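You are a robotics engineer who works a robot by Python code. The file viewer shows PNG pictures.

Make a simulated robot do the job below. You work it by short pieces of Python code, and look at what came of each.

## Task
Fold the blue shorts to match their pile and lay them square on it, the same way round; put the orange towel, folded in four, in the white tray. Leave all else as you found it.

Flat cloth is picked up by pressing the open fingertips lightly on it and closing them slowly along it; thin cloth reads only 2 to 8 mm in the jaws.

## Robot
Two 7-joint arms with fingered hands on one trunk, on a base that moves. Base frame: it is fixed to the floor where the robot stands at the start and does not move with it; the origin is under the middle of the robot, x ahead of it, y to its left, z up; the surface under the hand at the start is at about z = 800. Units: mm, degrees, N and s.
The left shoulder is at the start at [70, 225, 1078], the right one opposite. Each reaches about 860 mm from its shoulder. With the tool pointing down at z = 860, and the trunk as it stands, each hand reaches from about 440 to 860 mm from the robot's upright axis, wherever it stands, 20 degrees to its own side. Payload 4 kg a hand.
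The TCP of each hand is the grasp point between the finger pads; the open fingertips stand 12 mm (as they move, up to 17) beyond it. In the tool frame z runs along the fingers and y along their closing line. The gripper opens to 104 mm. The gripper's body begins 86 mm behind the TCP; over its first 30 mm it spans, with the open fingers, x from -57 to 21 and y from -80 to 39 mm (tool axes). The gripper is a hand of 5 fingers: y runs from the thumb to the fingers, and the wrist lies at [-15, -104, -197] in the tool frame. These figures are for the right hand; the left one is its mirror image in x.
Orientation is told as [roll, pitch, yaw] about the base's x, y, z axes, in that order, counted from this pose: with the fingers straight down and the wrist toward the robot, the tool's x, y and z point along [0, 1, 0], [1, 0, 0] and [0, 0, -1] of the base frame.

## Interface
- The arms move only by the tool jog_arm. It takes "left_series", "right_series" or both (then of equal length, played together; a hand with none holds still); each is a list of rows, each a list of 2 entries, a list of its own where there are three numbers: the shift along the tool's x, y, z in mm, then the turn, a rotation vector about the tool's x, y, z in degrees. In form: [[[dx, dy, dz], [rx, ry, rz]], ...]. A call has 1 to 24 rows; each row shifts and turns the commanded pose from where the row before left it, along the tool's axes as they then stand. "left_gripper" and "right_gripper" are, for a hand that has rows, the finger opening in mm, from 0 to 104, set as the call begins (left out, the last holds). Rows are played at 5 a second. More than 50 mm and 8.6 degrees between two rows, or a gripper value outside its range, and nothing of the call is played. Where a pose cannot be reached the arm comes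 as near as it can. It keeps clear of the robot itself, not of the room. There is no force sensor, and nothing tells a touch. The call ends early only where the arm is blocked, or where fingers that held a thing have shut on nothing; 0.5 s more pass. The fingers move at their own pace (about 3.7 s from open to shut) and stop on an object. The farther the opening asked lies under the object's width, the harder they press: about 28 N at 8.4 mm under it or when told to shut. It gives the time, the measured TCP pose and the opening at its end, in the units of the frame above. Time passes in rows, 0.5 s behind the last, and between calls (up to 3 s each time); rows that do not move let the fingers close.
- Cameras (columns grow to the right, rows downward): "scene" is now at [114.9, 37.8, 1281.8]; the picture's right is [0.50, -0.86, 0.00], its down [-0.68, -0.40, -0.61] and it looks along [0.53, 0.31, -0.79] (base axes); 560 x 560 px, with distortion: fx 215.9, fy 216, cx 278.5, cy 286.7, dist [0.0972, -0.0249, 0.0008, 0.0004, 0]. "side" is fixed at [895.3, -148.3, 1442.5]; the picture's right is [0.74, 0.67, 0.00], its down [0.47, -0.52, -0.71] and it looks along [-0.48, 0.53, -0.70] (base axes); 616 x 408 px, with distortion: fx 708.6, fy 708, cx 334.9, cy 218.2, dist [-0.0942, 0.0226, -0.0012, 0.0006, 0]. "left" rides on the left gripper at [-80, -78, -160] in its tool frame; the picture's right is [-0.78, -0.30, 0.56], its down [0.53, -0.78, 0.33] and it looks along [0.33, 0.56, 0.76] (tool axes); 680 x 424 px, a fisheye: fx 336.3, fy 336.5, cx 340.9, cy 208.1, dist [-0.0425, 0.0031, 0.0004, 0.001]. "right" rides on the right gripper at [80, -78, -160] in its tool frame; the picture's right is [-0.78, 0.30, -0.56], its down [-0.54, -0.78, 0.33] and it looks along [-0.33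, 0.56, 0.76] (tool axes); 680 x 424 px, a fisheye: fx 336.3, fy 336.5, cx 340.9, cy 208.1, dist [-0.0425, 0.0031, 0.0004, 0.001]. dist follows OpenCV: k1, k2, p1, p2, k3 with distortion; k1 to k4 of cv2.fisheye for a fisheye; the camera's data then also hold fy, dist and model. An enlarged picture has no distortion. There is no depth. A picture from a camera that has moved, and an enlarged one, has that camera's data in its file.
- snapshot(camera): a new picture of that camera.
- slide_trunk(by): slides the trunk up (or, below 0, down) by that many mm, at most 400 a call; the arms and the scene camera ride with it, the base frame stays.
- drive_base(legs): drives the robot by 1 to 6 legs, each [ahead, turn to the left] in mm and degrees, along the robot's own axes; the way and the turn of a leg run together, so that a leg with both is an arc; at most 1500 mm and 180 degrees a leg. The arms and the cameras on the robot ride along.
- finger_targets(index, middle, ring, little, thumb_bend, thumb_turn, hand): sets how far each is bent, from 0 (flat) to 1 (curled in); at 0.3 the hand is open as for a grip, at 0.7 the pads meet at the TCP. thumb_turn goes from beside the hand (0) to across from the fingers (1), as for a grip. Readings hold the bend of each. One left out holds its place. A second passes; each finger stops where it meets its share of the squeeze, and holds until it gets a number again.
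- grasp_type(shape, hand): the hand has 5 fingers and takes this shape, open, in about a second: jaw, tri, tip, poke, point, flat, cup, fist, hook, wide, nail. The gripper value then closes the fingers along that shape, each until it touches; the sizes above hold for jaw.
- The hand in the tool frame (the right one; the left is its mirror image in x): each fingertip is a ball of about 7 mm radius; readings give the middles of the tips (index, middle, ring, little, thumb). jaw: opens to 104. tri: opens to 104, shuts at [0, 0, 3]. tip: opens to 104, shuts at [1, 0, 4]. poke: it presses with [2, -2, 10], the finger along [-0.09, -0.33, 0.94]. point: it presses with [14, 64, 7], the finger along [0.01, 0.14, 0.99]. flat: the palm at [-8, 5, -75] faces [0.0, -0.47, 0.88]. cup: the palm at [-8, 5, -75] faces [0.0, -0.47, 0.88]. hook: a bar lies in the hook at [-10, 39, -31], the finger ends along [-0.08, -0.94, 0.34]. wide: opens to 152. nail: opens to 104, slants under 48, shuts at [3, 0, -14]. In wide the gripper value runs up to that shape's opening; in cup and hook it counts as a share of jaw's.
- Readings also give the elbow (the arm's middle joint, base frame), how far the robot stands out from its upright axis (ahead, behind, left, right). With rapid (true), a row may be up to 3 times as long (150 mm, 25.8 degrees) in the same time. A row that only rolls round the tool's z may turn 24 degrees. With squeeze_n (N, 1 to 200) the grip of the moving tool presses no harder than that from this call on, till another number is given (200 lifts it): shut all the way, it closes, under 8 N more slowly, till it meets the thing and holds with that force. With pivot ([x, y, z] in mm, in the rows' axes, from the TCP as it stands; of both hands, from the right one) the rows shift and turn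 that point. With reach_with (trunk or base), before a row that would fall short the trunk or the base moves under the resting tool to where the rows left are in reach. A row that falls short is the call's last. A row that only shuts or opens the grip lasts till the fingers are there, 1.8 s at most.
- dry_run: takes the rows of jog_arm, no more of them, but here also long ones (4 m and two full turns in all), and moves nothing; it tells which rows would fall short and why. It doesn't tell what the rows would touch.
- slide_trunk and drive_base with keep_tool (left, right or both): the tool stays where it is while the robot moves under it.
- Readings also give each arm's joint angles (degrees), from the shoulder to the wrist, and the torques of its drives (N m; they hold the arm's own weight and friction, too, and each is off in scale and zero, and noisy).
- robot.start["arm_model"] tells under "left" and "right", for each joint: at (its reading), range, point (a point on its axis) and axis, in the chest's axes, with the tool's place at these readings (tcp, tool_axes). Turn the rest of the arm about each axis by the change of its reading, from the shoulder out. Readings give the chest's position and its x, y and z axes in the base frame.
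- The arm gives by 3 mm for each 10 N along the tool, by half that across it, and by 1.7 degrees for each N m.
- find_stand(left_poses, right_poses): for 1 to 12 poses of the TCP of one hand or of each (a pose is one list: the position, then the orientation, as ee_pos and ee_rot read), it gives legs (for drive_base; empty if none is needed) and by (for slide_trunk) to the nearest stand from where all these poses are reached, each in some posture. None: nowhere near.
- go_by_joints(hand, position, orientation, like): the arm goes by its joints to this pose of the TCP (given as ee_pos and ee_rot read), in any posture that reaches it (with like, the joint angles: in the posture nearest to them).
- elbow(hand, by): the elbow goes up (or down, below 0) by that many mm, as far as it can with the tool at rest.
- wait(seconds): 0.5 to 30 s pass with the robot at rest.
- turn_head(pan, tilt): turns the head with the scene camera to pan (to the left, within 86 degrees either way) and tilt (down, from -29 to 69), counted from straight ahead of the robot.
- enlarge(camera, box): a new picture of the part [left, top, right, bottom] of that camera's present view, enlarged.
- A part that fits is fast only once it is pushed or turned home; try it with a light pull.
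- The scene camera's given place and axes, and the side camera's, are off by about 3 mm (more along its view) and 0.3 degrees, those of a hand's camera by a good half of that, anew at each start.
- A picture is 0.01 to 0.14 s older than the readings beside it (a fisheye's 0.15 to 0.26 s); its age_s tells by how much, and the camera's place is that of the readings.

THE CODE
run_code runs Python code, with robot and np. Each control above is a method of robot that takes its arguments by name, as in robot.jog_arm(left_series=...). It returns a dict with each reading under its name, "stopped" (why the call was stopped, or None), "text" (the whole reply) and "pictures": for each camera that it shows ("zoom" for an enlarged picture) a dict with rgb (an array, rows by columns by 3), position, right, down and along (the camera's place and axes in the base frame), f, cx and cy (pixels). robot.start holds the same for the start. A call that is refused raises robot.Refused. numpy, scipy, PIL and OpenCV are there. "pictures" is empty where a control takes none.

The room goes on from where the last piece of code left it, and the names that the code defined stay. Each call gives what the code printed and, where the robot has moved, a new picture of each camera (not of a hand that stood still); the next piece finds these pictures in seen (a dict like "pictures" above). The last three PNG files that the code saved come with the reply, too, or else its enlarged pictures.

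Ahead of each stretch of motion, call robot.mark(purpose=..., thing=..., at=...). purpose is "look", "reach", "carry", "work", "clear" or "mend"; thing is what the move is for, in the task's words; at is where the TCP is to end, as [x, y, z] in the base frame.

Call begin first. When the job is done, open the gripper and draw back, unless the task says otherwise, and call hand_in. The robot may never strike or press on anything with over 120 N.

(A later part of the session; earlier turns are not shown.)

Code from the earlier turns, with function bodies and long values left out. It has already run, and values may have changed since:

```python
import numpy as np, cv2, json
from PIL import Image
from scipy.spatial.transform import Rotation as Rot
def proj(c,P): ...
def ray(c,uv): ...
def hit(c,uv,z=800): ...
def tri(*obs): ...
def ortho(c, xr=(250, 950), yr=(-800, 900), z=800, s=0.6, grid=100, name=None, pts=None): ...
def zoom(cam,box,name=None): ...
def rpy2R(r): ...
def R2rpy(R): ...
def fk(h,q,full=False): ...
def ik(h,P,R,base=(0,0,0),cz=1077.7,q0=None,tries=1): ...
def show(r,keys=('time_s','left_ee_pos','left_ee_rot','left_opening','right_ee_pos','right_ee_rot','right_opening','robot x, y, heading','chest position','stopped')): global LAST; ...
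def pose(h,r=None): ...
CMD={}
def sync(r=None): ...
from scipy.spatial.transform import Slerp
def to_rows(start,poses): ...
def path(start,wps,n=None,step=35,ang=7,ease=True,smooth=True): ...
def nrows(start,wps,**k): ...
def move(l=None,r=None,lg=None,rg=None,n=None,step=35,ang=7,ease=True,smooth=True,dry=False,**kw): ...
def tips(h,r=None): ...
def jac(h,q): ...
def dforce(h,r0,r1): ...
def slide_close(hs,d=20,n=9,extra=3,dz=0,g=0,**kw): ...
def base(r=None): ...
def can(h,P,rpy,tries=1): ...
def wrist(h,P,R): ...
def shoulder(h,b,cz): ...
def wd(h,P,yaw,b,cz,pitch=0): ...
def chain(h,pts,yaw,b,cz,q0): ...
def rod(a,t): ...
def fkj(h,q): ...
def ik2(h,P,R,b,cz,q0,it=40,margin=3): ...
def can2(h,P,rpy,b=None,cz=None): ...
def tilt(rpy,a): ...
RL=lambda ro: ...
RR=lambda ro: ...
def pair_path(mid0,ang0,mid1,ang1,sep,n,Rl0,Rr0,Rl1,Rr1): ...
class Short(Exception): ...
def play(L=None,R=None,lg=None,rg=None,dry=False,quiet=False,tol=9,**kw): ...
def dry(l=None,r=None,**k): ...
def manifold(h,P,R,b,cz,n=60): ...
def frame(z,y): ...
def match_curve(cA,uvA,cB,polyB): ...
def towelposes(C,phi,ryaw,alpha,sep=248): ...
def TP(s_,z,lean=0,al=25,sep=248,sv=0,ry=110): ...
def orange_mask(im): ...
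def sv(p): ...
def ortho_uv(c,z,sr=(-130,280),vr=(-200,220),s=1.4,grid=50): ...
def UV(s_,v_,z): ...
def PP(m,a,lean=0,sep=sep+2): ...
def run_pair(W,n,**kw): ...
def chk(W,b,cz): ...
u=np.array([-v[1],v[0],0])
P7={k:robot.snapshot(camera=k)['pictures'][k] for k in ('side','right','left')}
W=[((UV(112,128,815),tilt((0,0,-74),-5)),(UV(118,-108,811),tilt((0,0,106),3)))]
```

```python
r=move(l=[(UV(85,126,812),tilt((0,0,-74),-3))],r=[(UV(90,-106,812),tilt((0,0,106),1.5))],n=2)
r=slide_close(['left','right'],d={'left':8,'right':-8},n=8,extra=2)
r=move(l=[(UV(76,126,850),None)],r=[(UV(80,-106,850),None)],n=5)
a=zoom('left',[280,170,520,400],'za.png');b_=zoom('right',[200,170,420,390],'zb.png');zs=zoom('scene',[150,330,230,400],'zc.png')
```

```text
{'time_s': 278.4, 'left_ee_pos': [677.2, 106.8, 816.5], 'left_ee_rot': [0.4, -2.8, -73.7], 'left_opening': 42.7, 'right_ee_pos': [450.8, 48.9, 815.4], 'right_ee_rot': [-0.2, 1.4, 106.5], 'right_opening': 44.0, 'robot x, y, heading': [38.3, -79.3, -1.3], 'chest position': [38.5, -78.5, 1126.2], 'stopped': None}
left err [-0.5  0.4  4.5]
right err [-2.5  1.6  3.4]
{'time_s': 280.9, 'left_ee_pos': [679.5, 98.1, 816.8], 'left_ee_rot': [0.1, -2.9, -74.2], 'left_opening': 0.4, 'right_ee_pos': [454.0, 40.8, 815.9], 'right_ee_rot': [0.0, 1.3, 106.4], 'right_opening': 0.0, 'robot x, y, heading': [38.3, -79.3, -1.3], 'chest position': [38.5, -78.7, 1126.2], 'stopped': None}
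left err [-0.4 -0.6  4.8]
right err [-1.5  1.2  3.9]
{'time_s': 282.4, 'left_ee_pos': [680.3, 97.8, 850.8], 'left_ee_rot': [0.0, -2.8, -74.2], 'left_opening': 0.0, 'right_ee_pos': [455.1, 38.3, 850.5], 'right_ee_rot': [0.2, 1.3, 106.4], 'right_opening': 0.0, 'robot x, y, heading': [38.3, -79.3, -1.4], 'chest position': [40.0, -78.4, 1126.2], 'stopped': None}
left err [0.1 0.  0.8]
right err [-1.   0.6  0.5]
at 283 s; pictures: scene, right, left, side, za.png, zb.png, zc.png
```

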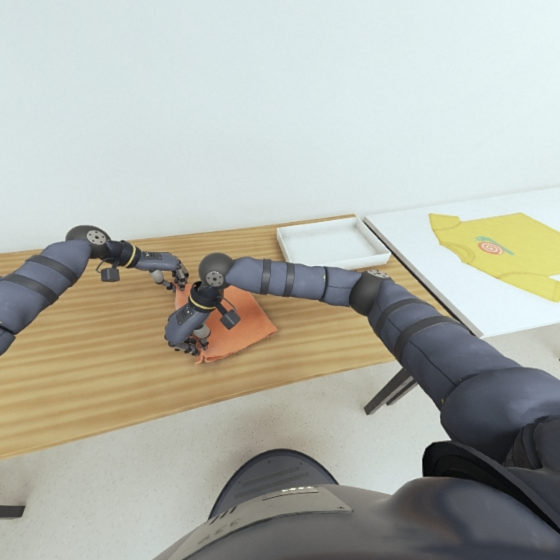

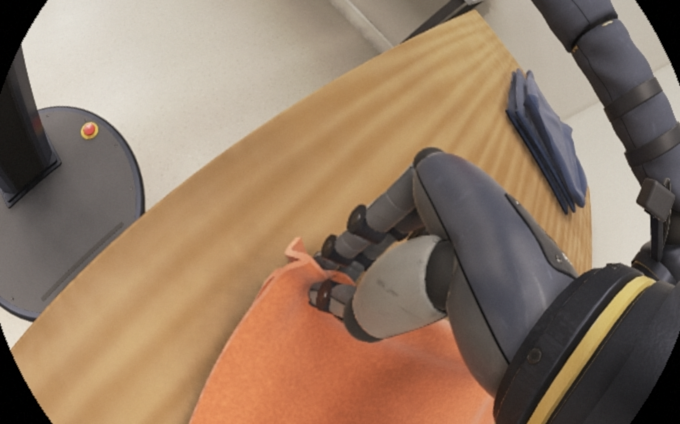

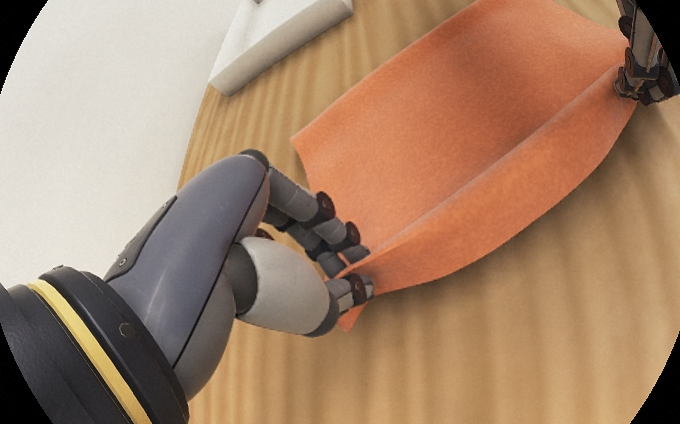

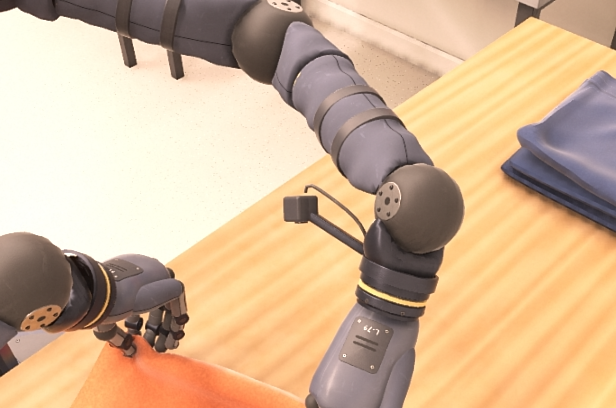

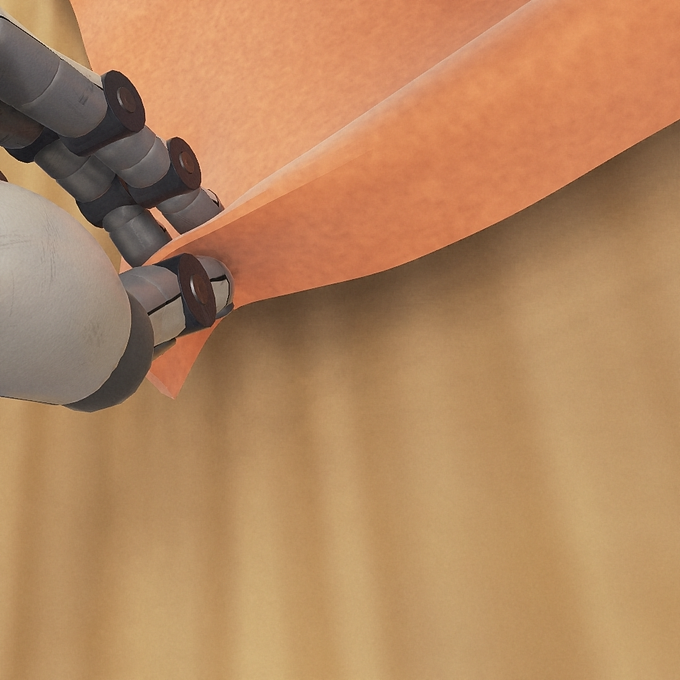

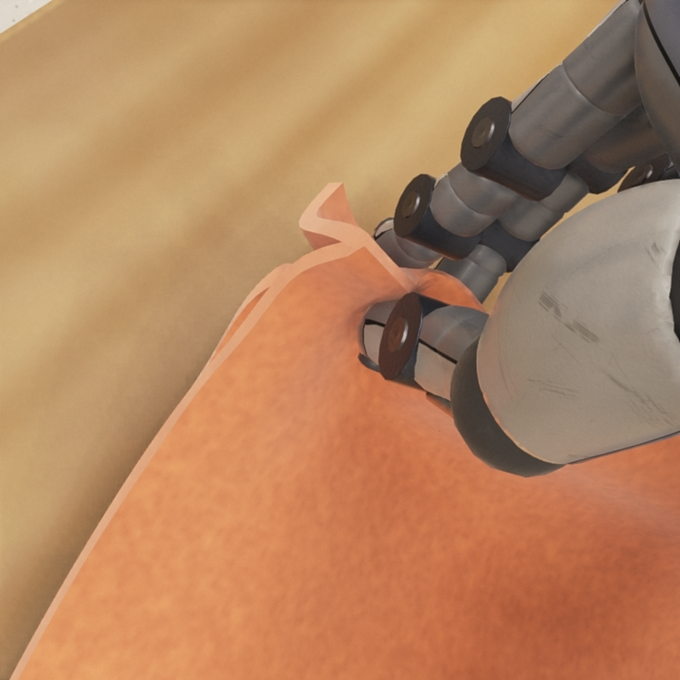

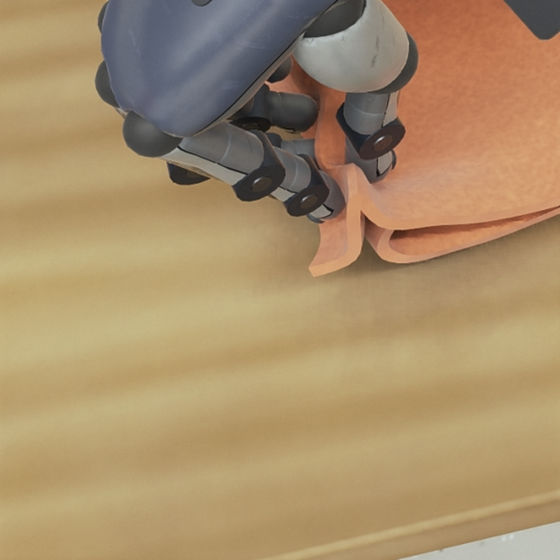

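```python
r=move(l=[(UV(52,126,905),None)],r=[(UV(56,-106,905),None)],n=6)
a=zoom('left',[280,170,560,424],'za.png');b_=zoom('right',[160,170,420,424],'zb.png');zs=zoom('scene',[150,290,270,400],'zc.png')
```

```text
{'time_s': 284.2, 'left_ee_pos': [686.3, 73.9, 905.5], 'left_ee_rot': [0.0, -2.8, -74.2], 'left_opening': 0.0, 'right_ee_pos': [461.9, 15.7, 905.9], 'right_ee_rot': [0.2, 1.2, 106.4], 'right_opening': 0.0, 'robot x, y, heading': [38.3, -79.3, -1.3], 'chest position': [39.9, -78.4, 1124.9], 'stopped': None}
left err [-0.5 -0.8  0.5]
right err [-0.8  1.1  0.9]
at 284 s; pictures: scene, right, left, side, za.png, zb.png, zc.png
```

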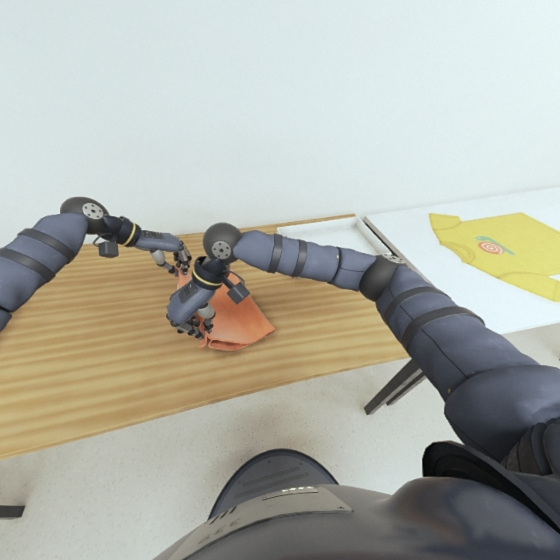

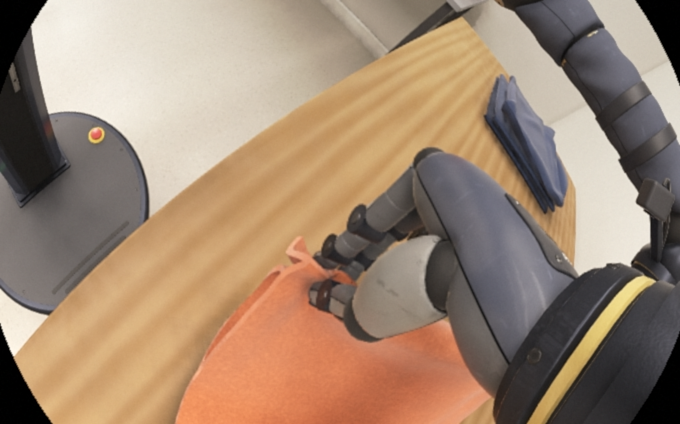

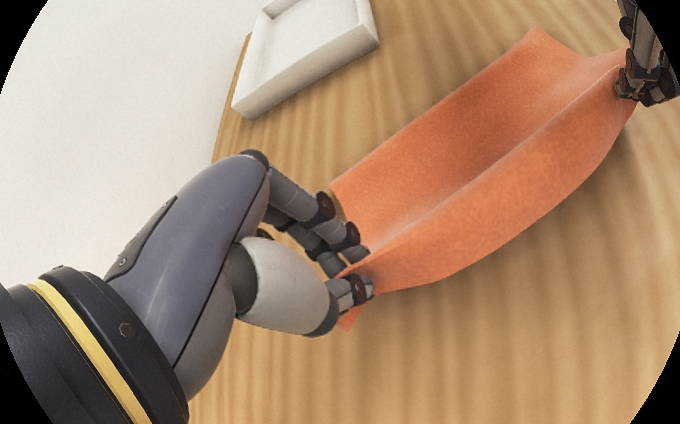

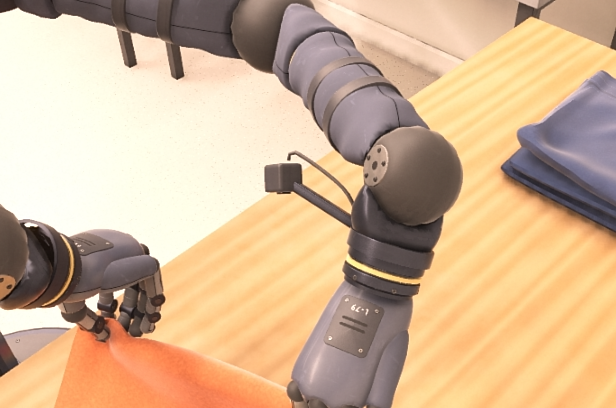

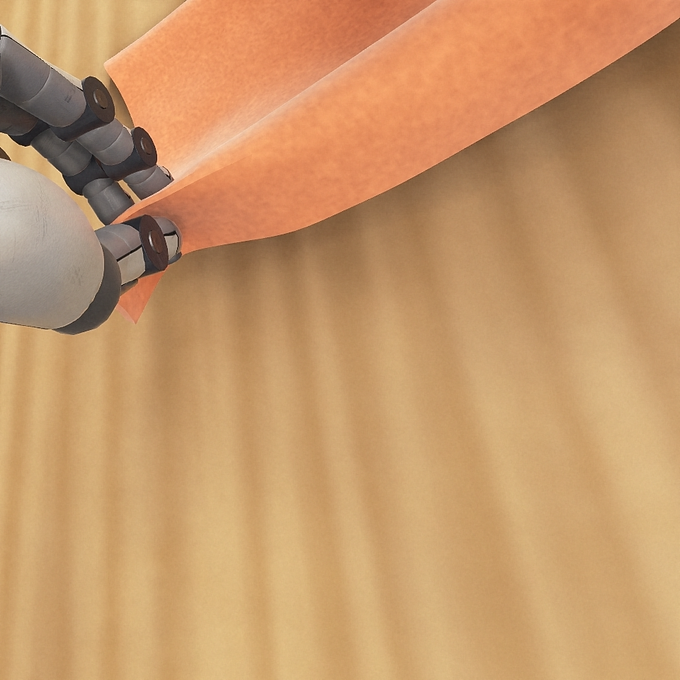

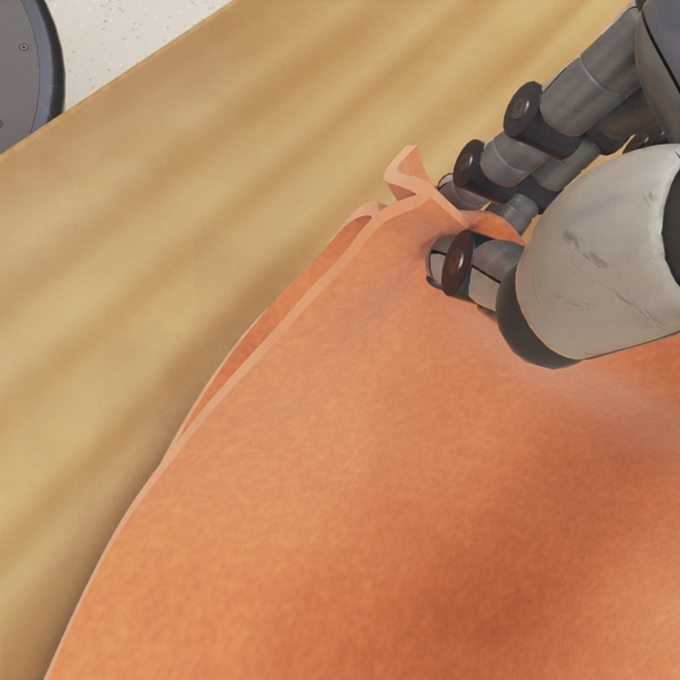

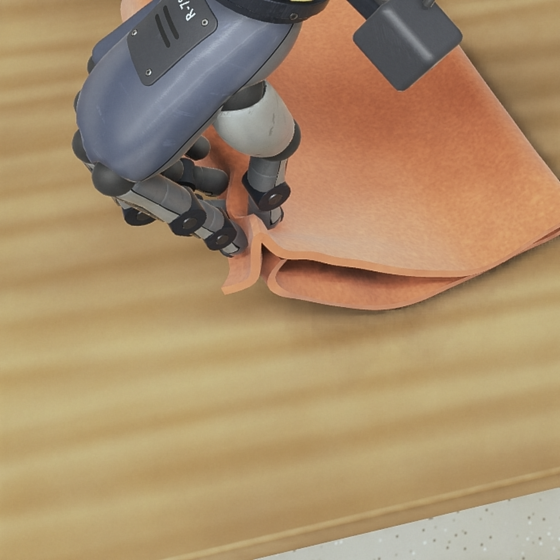

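```python
r=move(l=[(UV(80,126,855),None),(UV(92,126,826),None)],r=[(UV(84,-106,855),None),(UV(96,-106,826),None)],n=7)
r=move(l=[(UV(94,126,829),None)],r=[(UV(98,-106,829),None)],n=6,lg=32,rg=32)
r=move(l=[(UV(112,126,858),None)],r=[(UV(114,-106,858),None)],n=4)
a=zoom('left',[280,170,560,424],'za.png');b_=zoom('right',[200,200,400,400],'zb.png');zs=zoom('scene',[155,320,235,395],'zc.png')
```

```text
{'time_s': 286.1, 'left_ee_pos': [675.7, 113.2, 826.4], 'left_ee_rot': [0.0, -2.9, -74.2], 'left_opening': 0.0, 'right_ee_pos': [450.0, 53.9, 826.4], 'right_ee_rot': [0.2, 1.3, 106.5], 'right_opening': 0.0, 'robot x, y, heading': [38.3, -79.3, -1.3], 'chest position': [39.7, -78.4, 1125.0], 'stopped': None}
left err [-0.1  0.   0.4]
right err [-1.6  0.8  0.4]
{'time_s': 288.0, 'left_ee_pos': [674.9, 114.9, 829.2], 'left_ee_rot': [0.0, -2.8, -74.2], 'left_opening': 33.3, 'right_ee_pos': [449.7, 55.3, 829.1], 'right_ee_rot': [0.2, 1.3, 106.4], 'right_opening': 34.2, 'robot x, y, heading': [38.3, -79.3, -1.4], 'chest position': [39.8, -78.4, 1125.0], 'stopped': None}
left err [-0.3 -0.2  0.2]
right err [-1.4  0.3  0.1]
{'time_s': 289.3, 'left_ee_pos': [670.3, 131.9, 858.5], 'left_ee_rot': [0.0, -2.8, -74.2], 'left_opening': 33.2, 'right_ee_pos': [445.2, 71.3, 858.6], 'right_ee_rot': [0.2, 1.3, 106.4], 'right_opening': 34.2, 'robot x, y, heading': [38.3, -79.3, -1.3], 'chest position': [39.9, -78.3, 1125.6], 'stopped': None}
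left err [ 0.1 -0.5  0.5]
right err [-1.5  0.9  0.6]
at 289 s; pictures: scene, right, left, side, za.png, zb.png, zc.png
```

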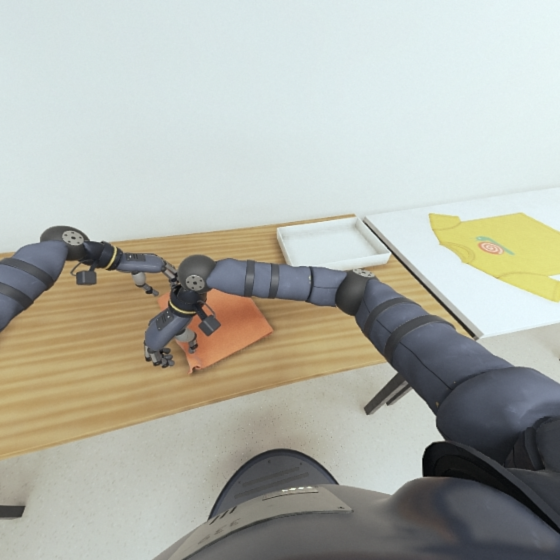

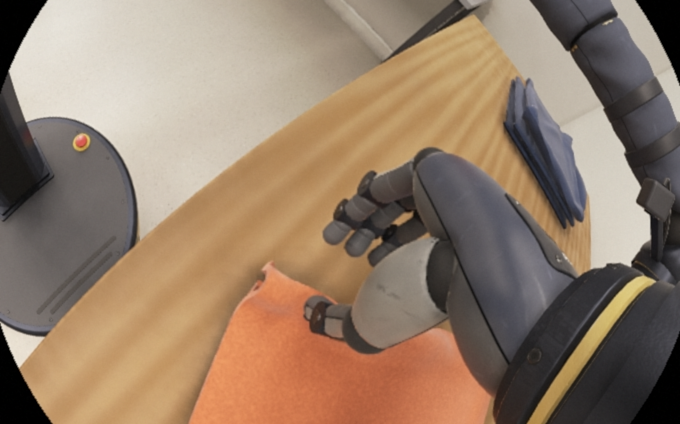

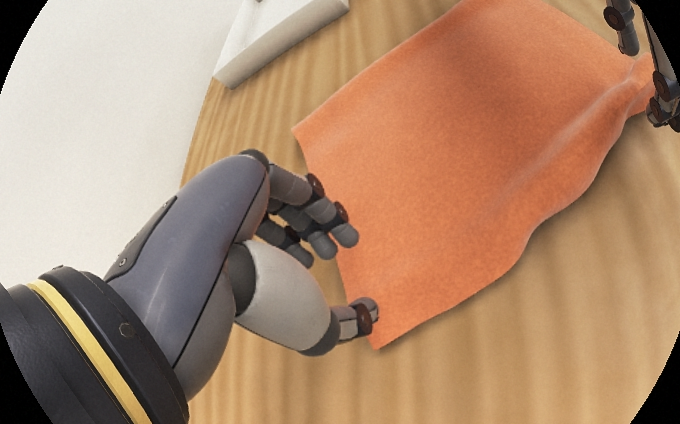

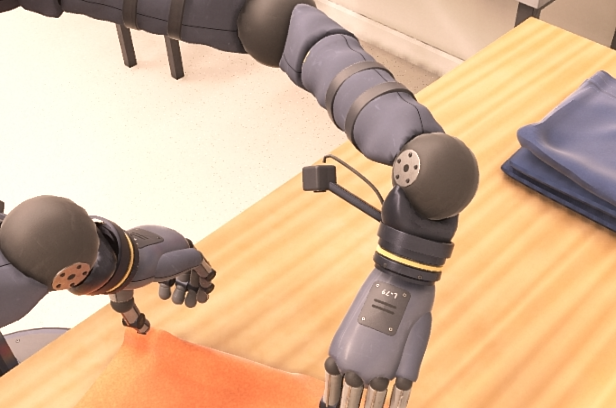

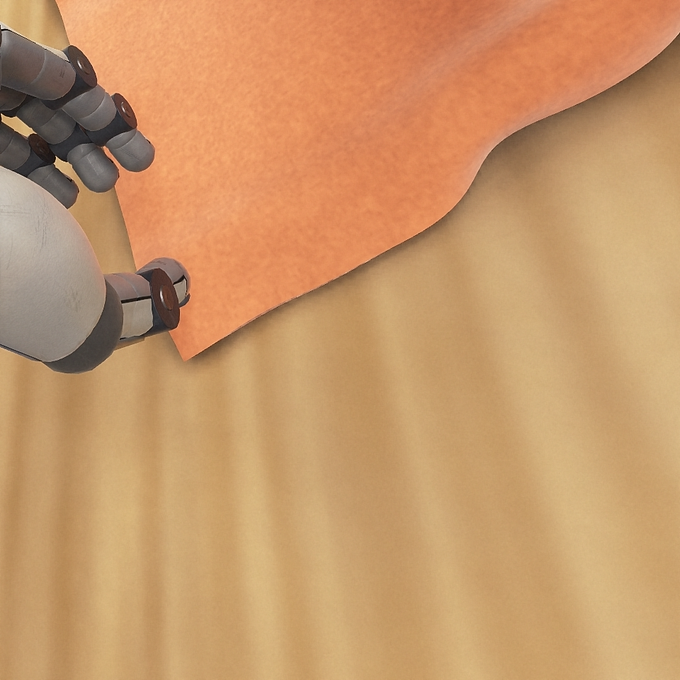

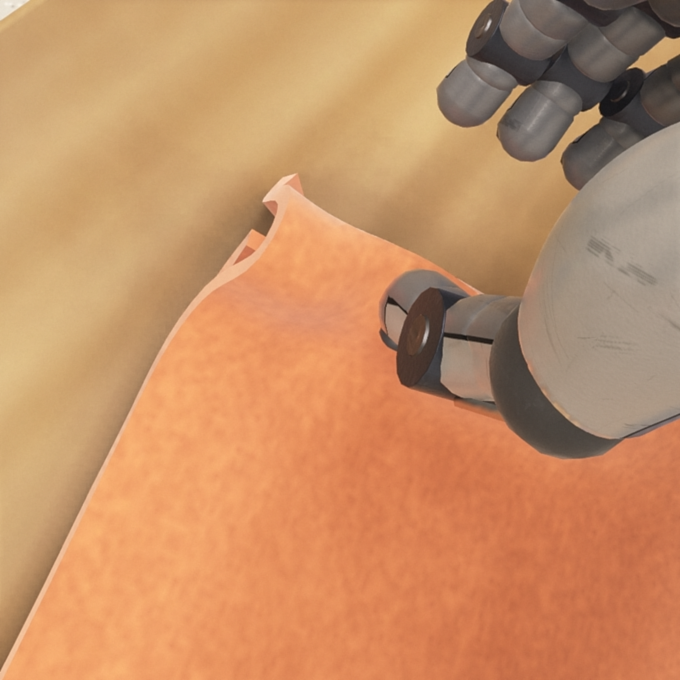

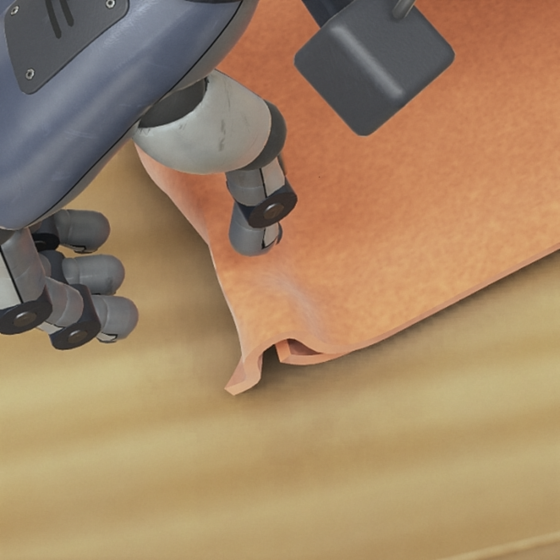

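```python
z1=zoom('scene',[182,352,212,382],'za.png');z2=zoom('right',[235,250,295,310],'zb.png');z3=zoom('left',[500,40,680,280],'zc.png')
def S3(o): return sv(o[0]),round(float(o[0][2]),1),o[1]
print('corner tip',S3(tri((zs,(229,391)),(b_,(296,176)))))
print('arch top',S3(tri((zs,(268,342)),(b_,(283,200)))))
print('hook',S3(tri((zs,(281,342)),(b_,(253,232)))))
lc=robot.snapshot(camera='left')['pictures']['left']
print('far corner',sv(hit(lc,(377,351),803)),[sv(hit(lc,uv,803)) for uv in [(440,315),(512,268),(535,230),(580,195),(612,148),(628,118)]])
```

```text
corner tip ((117.6, -128.9), 807.3, [2.1, 2.1])
arch top ((96.8, -140.2), 846.8, [2.7, 2.7])
hook ((92.5, -139.4), 838.9, [0.7, 0.7])
far corner (150.5, 153.6) [(147.0, 101.8), (144.2, 46.1), (131.4, 20.5), (130.3, -19.3), (118.3, -62.6), (108.7, -92.5)]
at 289 s; pictures: za.png, zb.png, zc.png
```

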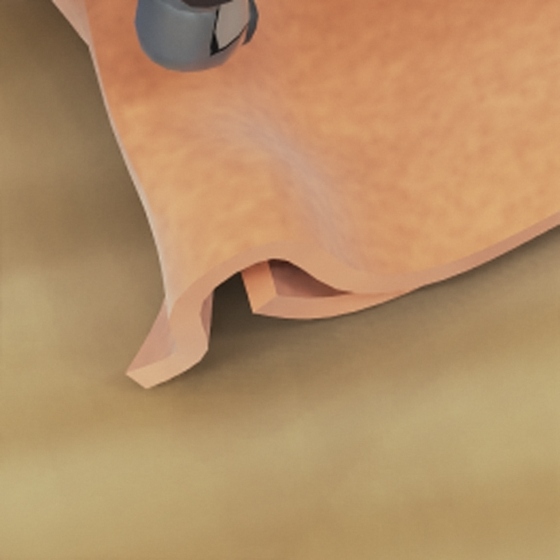

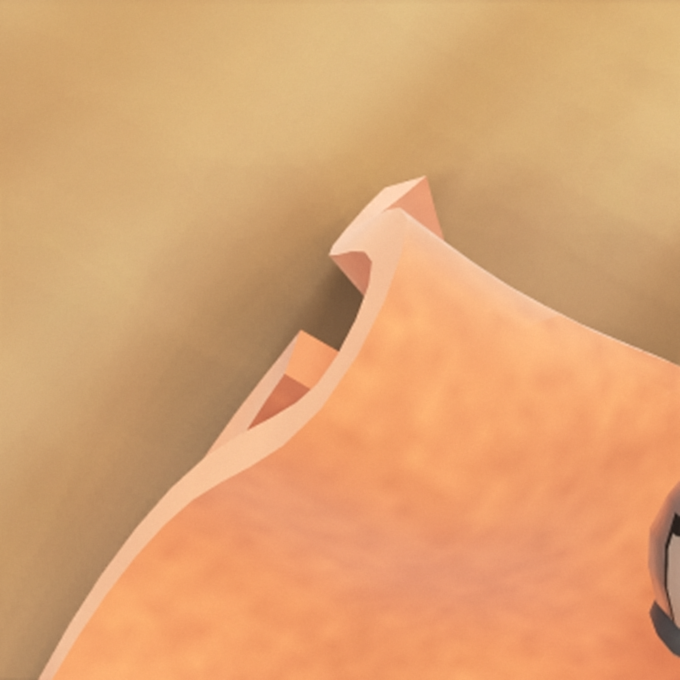

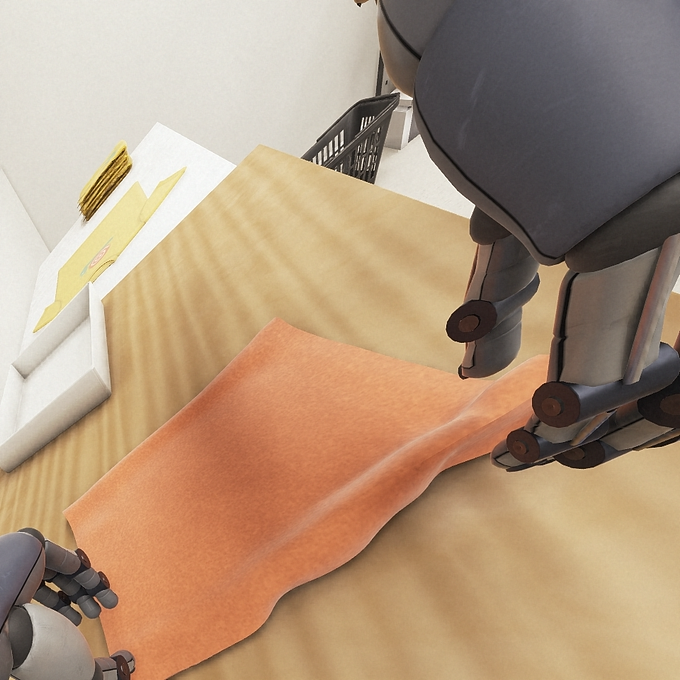

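```python
import inspect
print(pose('left'),pose('right'))
print(base())
```

```text
(array([670.3, 131.9, 858.5]), array([[ 9.62217994e-01,  2.71955182e-01,  1.33008274e-02],
       [ 2.72280247e-01, -9.61069237e-01, -4.70041275e-02],
       [-3.46944695e-18,  4.88497698e-02, -9.98806137e-01]])) (array([445.2,  71.3, 858.6]), array([[-0.95933049, -0.28226878,  0.00305691],
       [-0.28226377,  0.95906706, -0.0227497 ],
       [ 0.00348975, -0.02268733, -0.99973652]]))
((39.9, -78.3, -1.3), 1125.6)
at 289 s; pictures: none, as the robot has not moved
```

```python
from PIL import Image
S={}
for c in ['scene','side','left','right']:
    r=robot.snapshot(camera=c)
    S[c]=r['pictures'][c]
im=Image.new('RGB',(1240,1000))
im.paste(Image.fromarray(S['scene']['rgb']),(0,0))
im.paste(Image.fromarray(S['side']['rgb']),(570,0))
im.paste(Image.fromarray(S['left']['rgb']).resize((620,387)),(0,570))
im.paste(Image.fromarray(S['right']['rgb']).resize((620,387)),(620,570))
im.save('all.png')
```

```text
at 289 s; pictures: all.png
```

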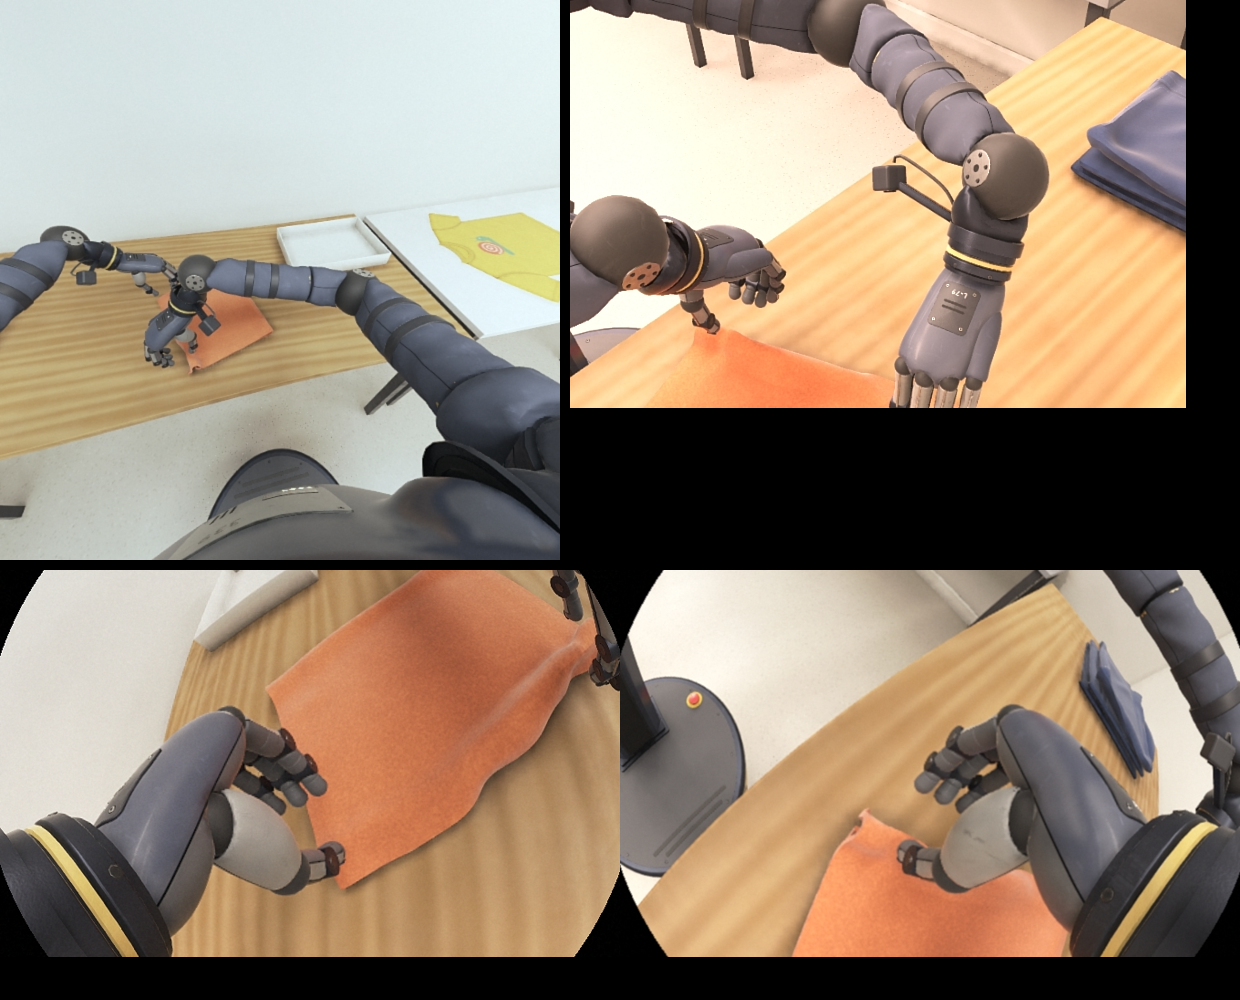

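```python
z1=zoom('left',[400,20,680,260],'z1.png')
z2=zoom('right',[190,230,350,350],'z2.png')
z3=zoom('scene',[140,280,290,400],'z3.png')
```

```text
at 289 s; pictures: z1.png, z2.png, z3.png
```

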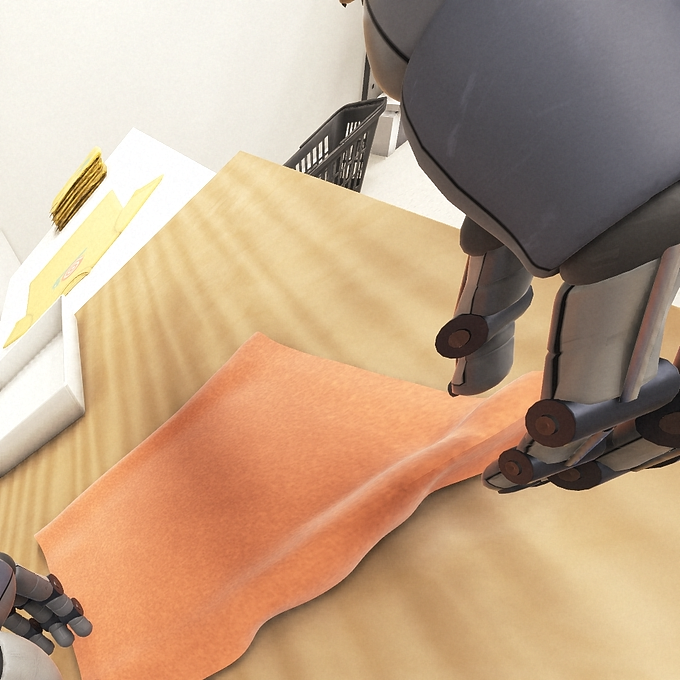

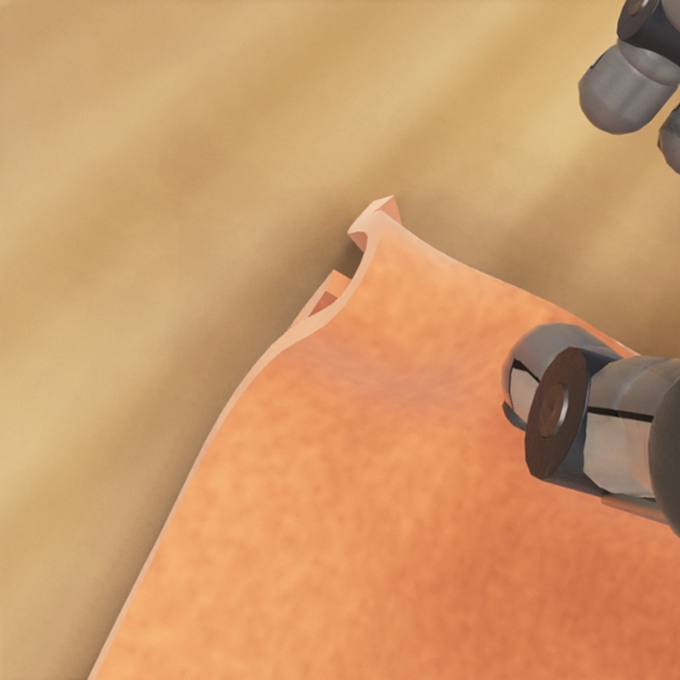

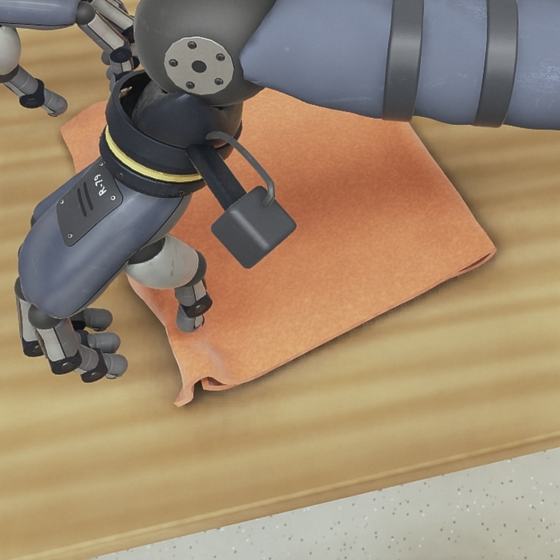

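```python
z3=zoom('scene',[175,345,225,385],'z3.png')
z4=zoom('side',[100,300,360,408],'z4.png')
a=ortho_uv(S['left'],806);b=ortho_uv(S['scene'],806);c=ortho_uv(S['right'],806)
Image.fromarray(np.hstack([a,b,c])).save('o.png')
```

```text
at 289 s; pictures: z3.png, z4.png, o.png
```

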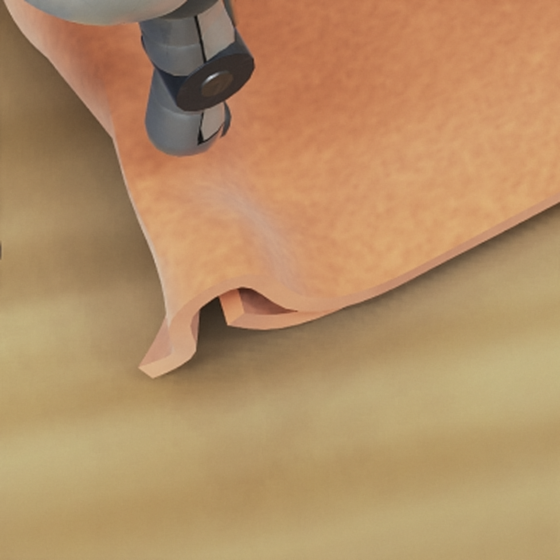

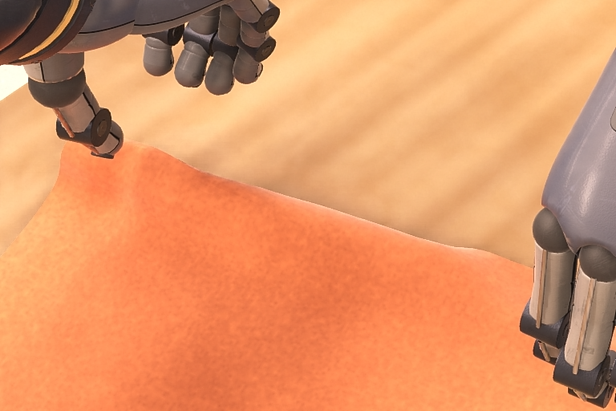

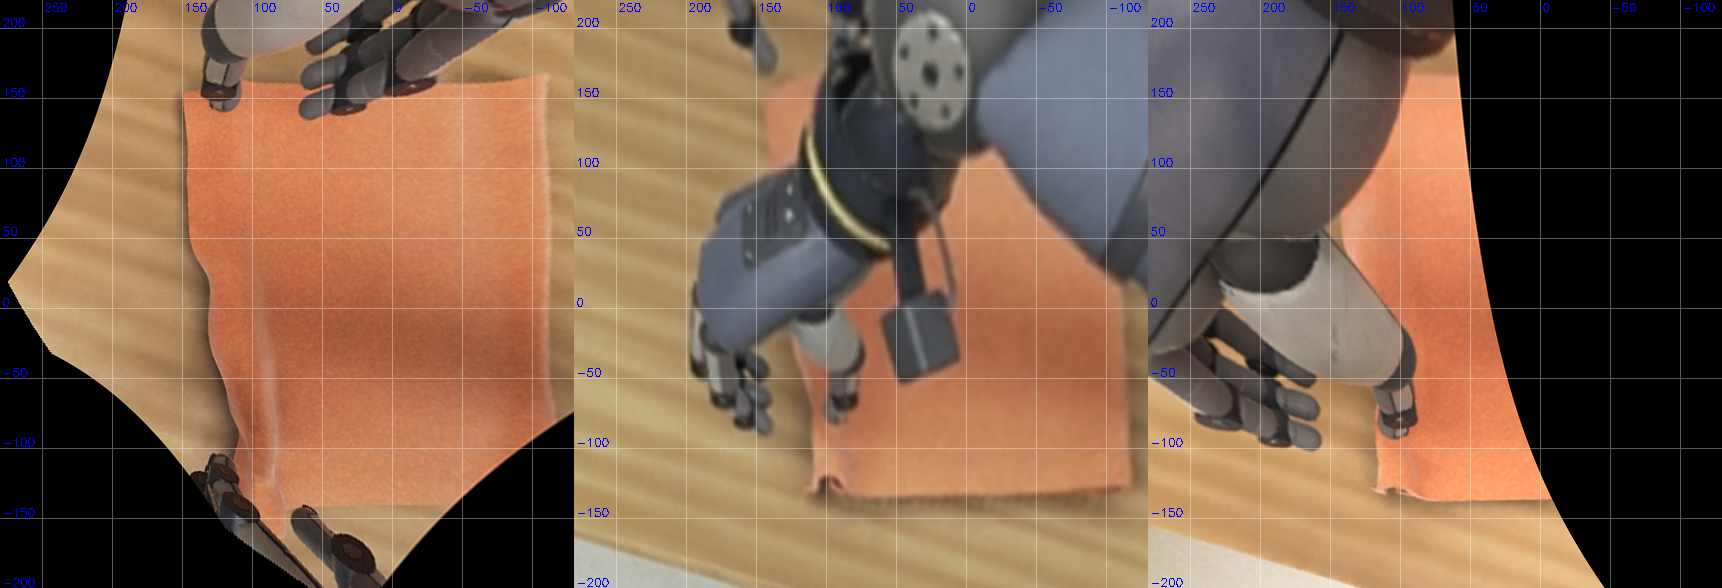

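```python
def px(c,s_,v_,z_): return proj(c,UV(s_,v_,z_))
print(px(S['left'],110,-80,815),px(S['left'],110,155,805),px(S['left'],120,0,810))
p=px(S['left'],110,-70,815).astype(int).ravel()
z5=zoom('left',[int(p[0]-55),int(p[1]-55),int(p[0]+55),int(p[1]+55)],'z5.png')
p=px(S['left'],95,155,805).astype(int).ravel()
z6=zoom('left',[int(p[0]-70),int(p[1]-70),int(p[0]+70),int(p[1]+70)],'z6.png')
p=px(S['right'],100,-125,815).astype(int).ravel()
z7=zoom('right',[int(p[0]-40),int(p[1]-40),int(p[0]+40),int(p[1]+40)],'z7.png')
print(tips('right'));print(tips('left'))
for c in S: print(c,sv(S[c]['position']),S[c]['position'])
```

```text
[620.80583024 117.56041879] [357.1392417  301.96245627] [549.8138112  194.86769055]
[[433.3  91.8 854.4]
 [449.   97.  854.6]
 [464.3 100.9 857.7]
 [478.4 108.4 870.1]
 [451.8  47.5 855.8]]
[[670.8 107.4 855.8]
 [688.2 112.1 856.1]
 [703.6 116.1 859.4]
 [717.7 120.1 871.6]
 [664.6 155.4 854.2]]
scene (29.5, -420.7) [ 167.5  -97.6 1336.9]
side (-219.9, 265.0) [ 895.3 -148.3 1442.5]
left (197.5, 46.7) [ 570.5  192.7 1014.3]
right (40.5, -185.8) [ 390.2  -22.3 1020.9]
at 289 s; pictures: z5.png, z6.png, z7.png
```

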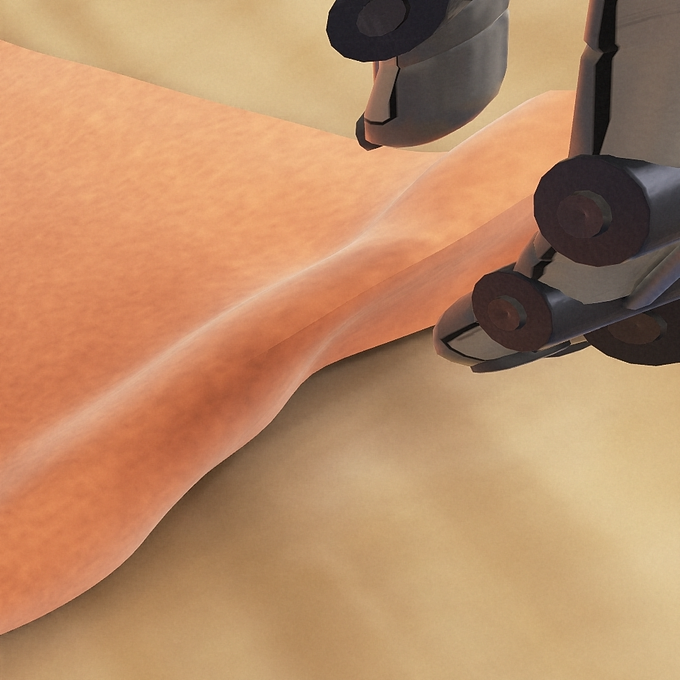

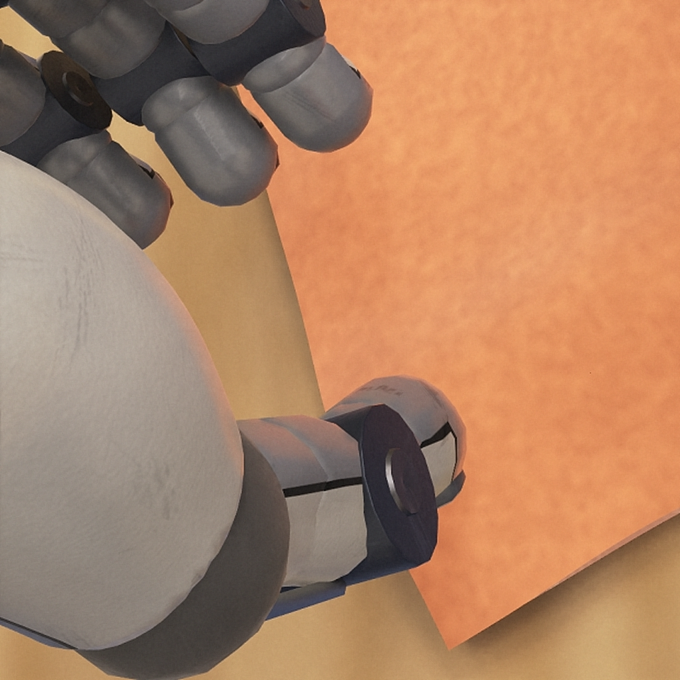

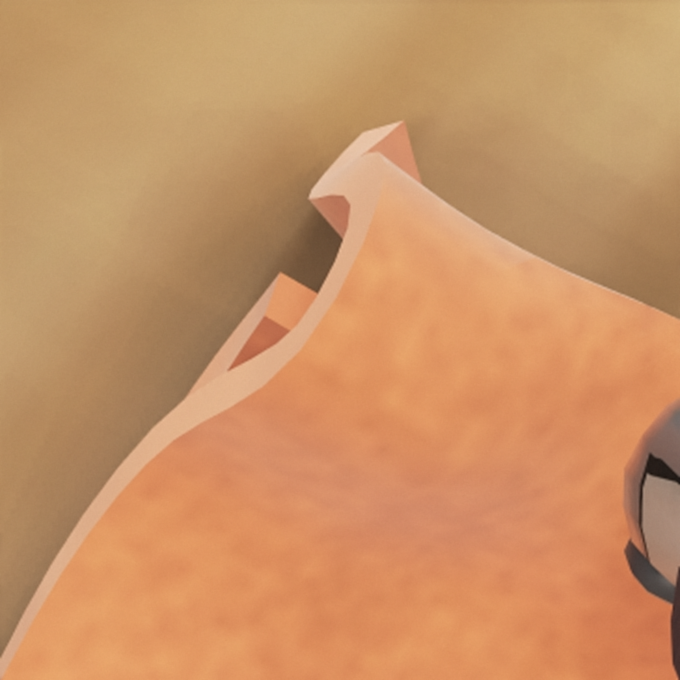

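```python
def T(a,b):
    r=tri((z3,a),(z7,b)); P=r[0] if isinstance(r,tuple) else r
    return sv(P),round(float(P[2]),1),(r[1] if isinstance(r,tuple) else None)
print('bottom corner under',T((228,324),(282,274)))
print('bottom corner upper',T((243,316),(265,317)))
print('top tip a',T((153,378),(363,132)))
print('top tip b',T((139,367),(403,122)))
print('knee',T((193,357),(310,197)))
print('shoulder',T((170,322),(378,154)))
print('apex',T((243,288),(290,350)))
```

```text
bottom corner under ((97.4, -135.6), 821.2, [1.5, 1.5])
bottom corner upper ((94.1, -134.9), 819.8, [1.4, 1.4])
top tip a ((116.3, -131.2), 806.5, [1.6, 1.6])
top tip b ((117.7, -129.3), 810.0, [1.6, 1.6])
knee ((106.7, -134.3), 812.7, [1.5, 1.5])
shoulder ((105.7, -136.2), 833.7, [1.3, 1.3])
apex ((91.1, -133.7), 828.0, [0.8, 0.8])
at 289 s; pictures: none, as the robot has not moved
```

```python
sync()
robot.mark(purpose='mend',thing='orange towel',at=UV(99,-114,815).tolist())
R1=tilt([0,0,106],4)
move(r=[(UV(81,-114,846),R1)],rg=50,n=4)
r=move(r=[(UV(80.5,-114,814.5),R1)],n=5)
print([ (sv(t),round(t[2],1)) for t in tips('right')])
z3=zoom('scene',[175,335,235,390],'z3.png')
p=proj(r['pictures']['right'],UV(100,-120,810)).astype(int).ravel()
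z7=zoom('right',[int(p[0]-70),int(p[1]-70),int(p[0]+70),int(p[1]+70)],'z7.png')
z5=zoom('left',[540,50,680,210],'z5.png')
```

```text
{'time_s': 290.8, 'left_ee_pos': [670.3, 131.9, 858.0], 'left_ee_rot': [0.0, -2.8, -74.2], 'left_opening': 33.2, 'right_ee_pos': [448.4, 36.3, 845.7], 'right_ee_rot': [-0.2, 4.1, 105.9], 'right_opening': 49.7, 'robot x, y, heading': [38.3, -79.3, -1.3], 'chest position': [39.9, -78.3, 1124.3], 'stopped': None}
right err [ 0.3 -0.1 -0.3]
{'time_s': 292.2, 'left_ee_pos': [670.1, 132.0, 858.7], 'left_ee_rot': [0.0, -2.8, -74.2], 'left_opening': 33.2, 'right_ee_pos': [448.2, 36.4, 816.4], 'right_ee_rot': [-0.2, 3.8, 105.9], 'right_opening': 49.8, 'robot x, y, heading': [38.3, -79.3, -1.3], 'chest position': [39.5, -78.4, 1124.4], 'stopped': None}
right err [-0.   0.4  1.9]
[((113.2, -119.9), np.float64(809.8)), ((112.7, -103.0), np.float64(811.8)), ((113.0, -86.8), np.float64(814.6)), ((115.8, -71.8), np.float64(826.3)), ((47.5, -114.4), np.float64(815.8))]
Traceback (most recent call last):
  File "code103", line 9, in <module>
    p=proj(r['pictures']['right'],UV(100,-120,810)).astype(int).ravel()
           ~~~~~~~~~~~~~^^^^^^^^^
KeyError: 'right'
at 292 s; pictures: scene, right, side, z3.png
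```

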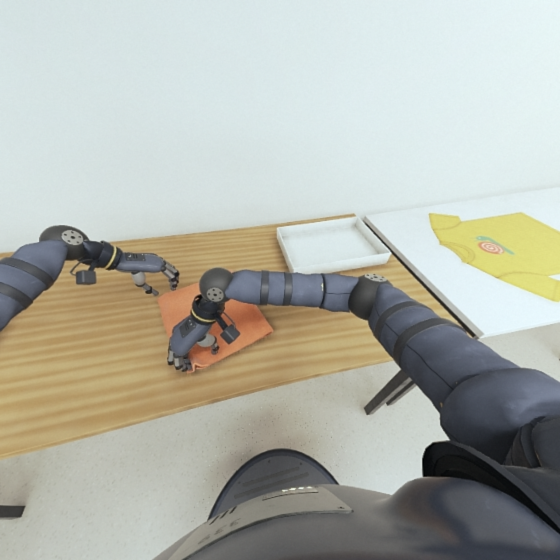

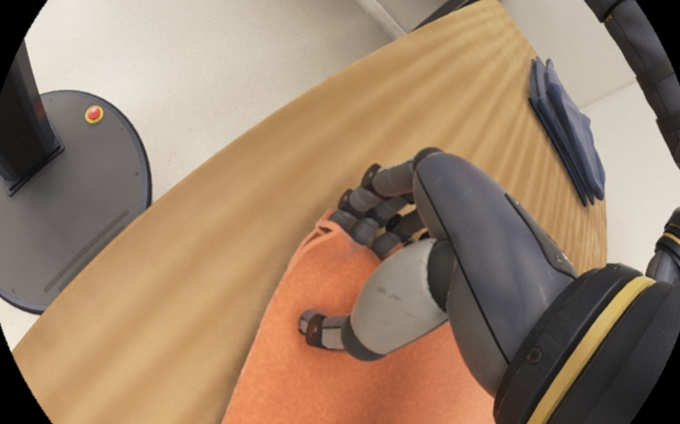

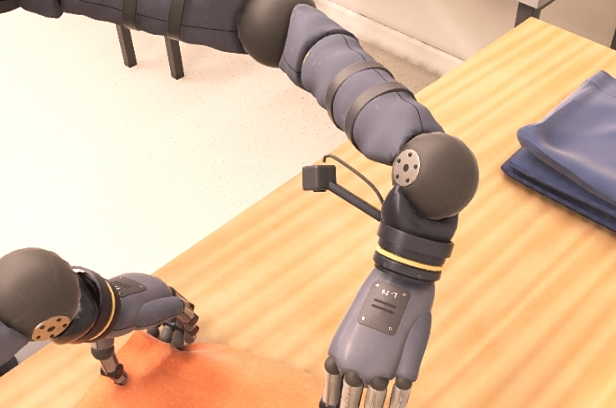

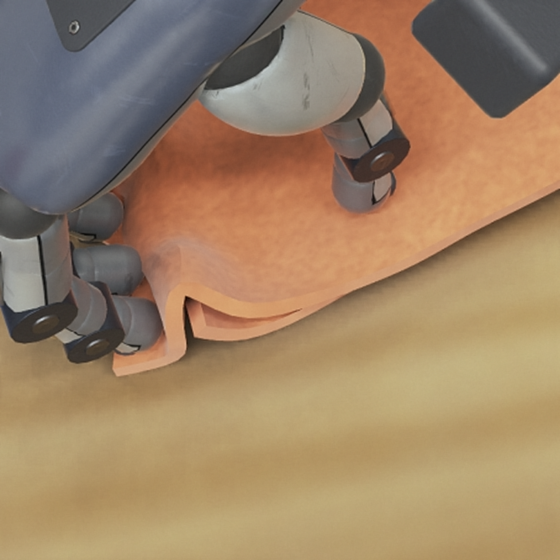

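```python
p0,R0=CMD['right'];R2=tilt([0,0,106],2.8)
sl=Slerp([0,1],Rot.from_matrix([R0,R2]))
Sx=[(p0+u*19*min(1,(i+1)/7),sl(min(1,(i+1)/7)).as_matrix()) for i in range(8)]
r=play(None,Sx,None,88)
print([ (sv(t),round(t[2],1)) for t in tips('right')])
z3=zoom('scene',[160,335,235,400],'z3.png')
z5=zoom('left',[500,30,680,250],'z5.png')
```

```text
Traceback (most recent call last):
  File "code104", line 5, in <module>
    r=play(None,Sx,None,88)
  File "code54", line 7, in play
    r=_play(L,R,lg,rg,dry=dry,quiet=quiet,**kw)
  File "code10", line 43, in play
    r=robot.jog_arm(**a,**kw)
Refused: row 1 steps farther than a row can; nothing moved
at 292 s; pictures: scene, side
```

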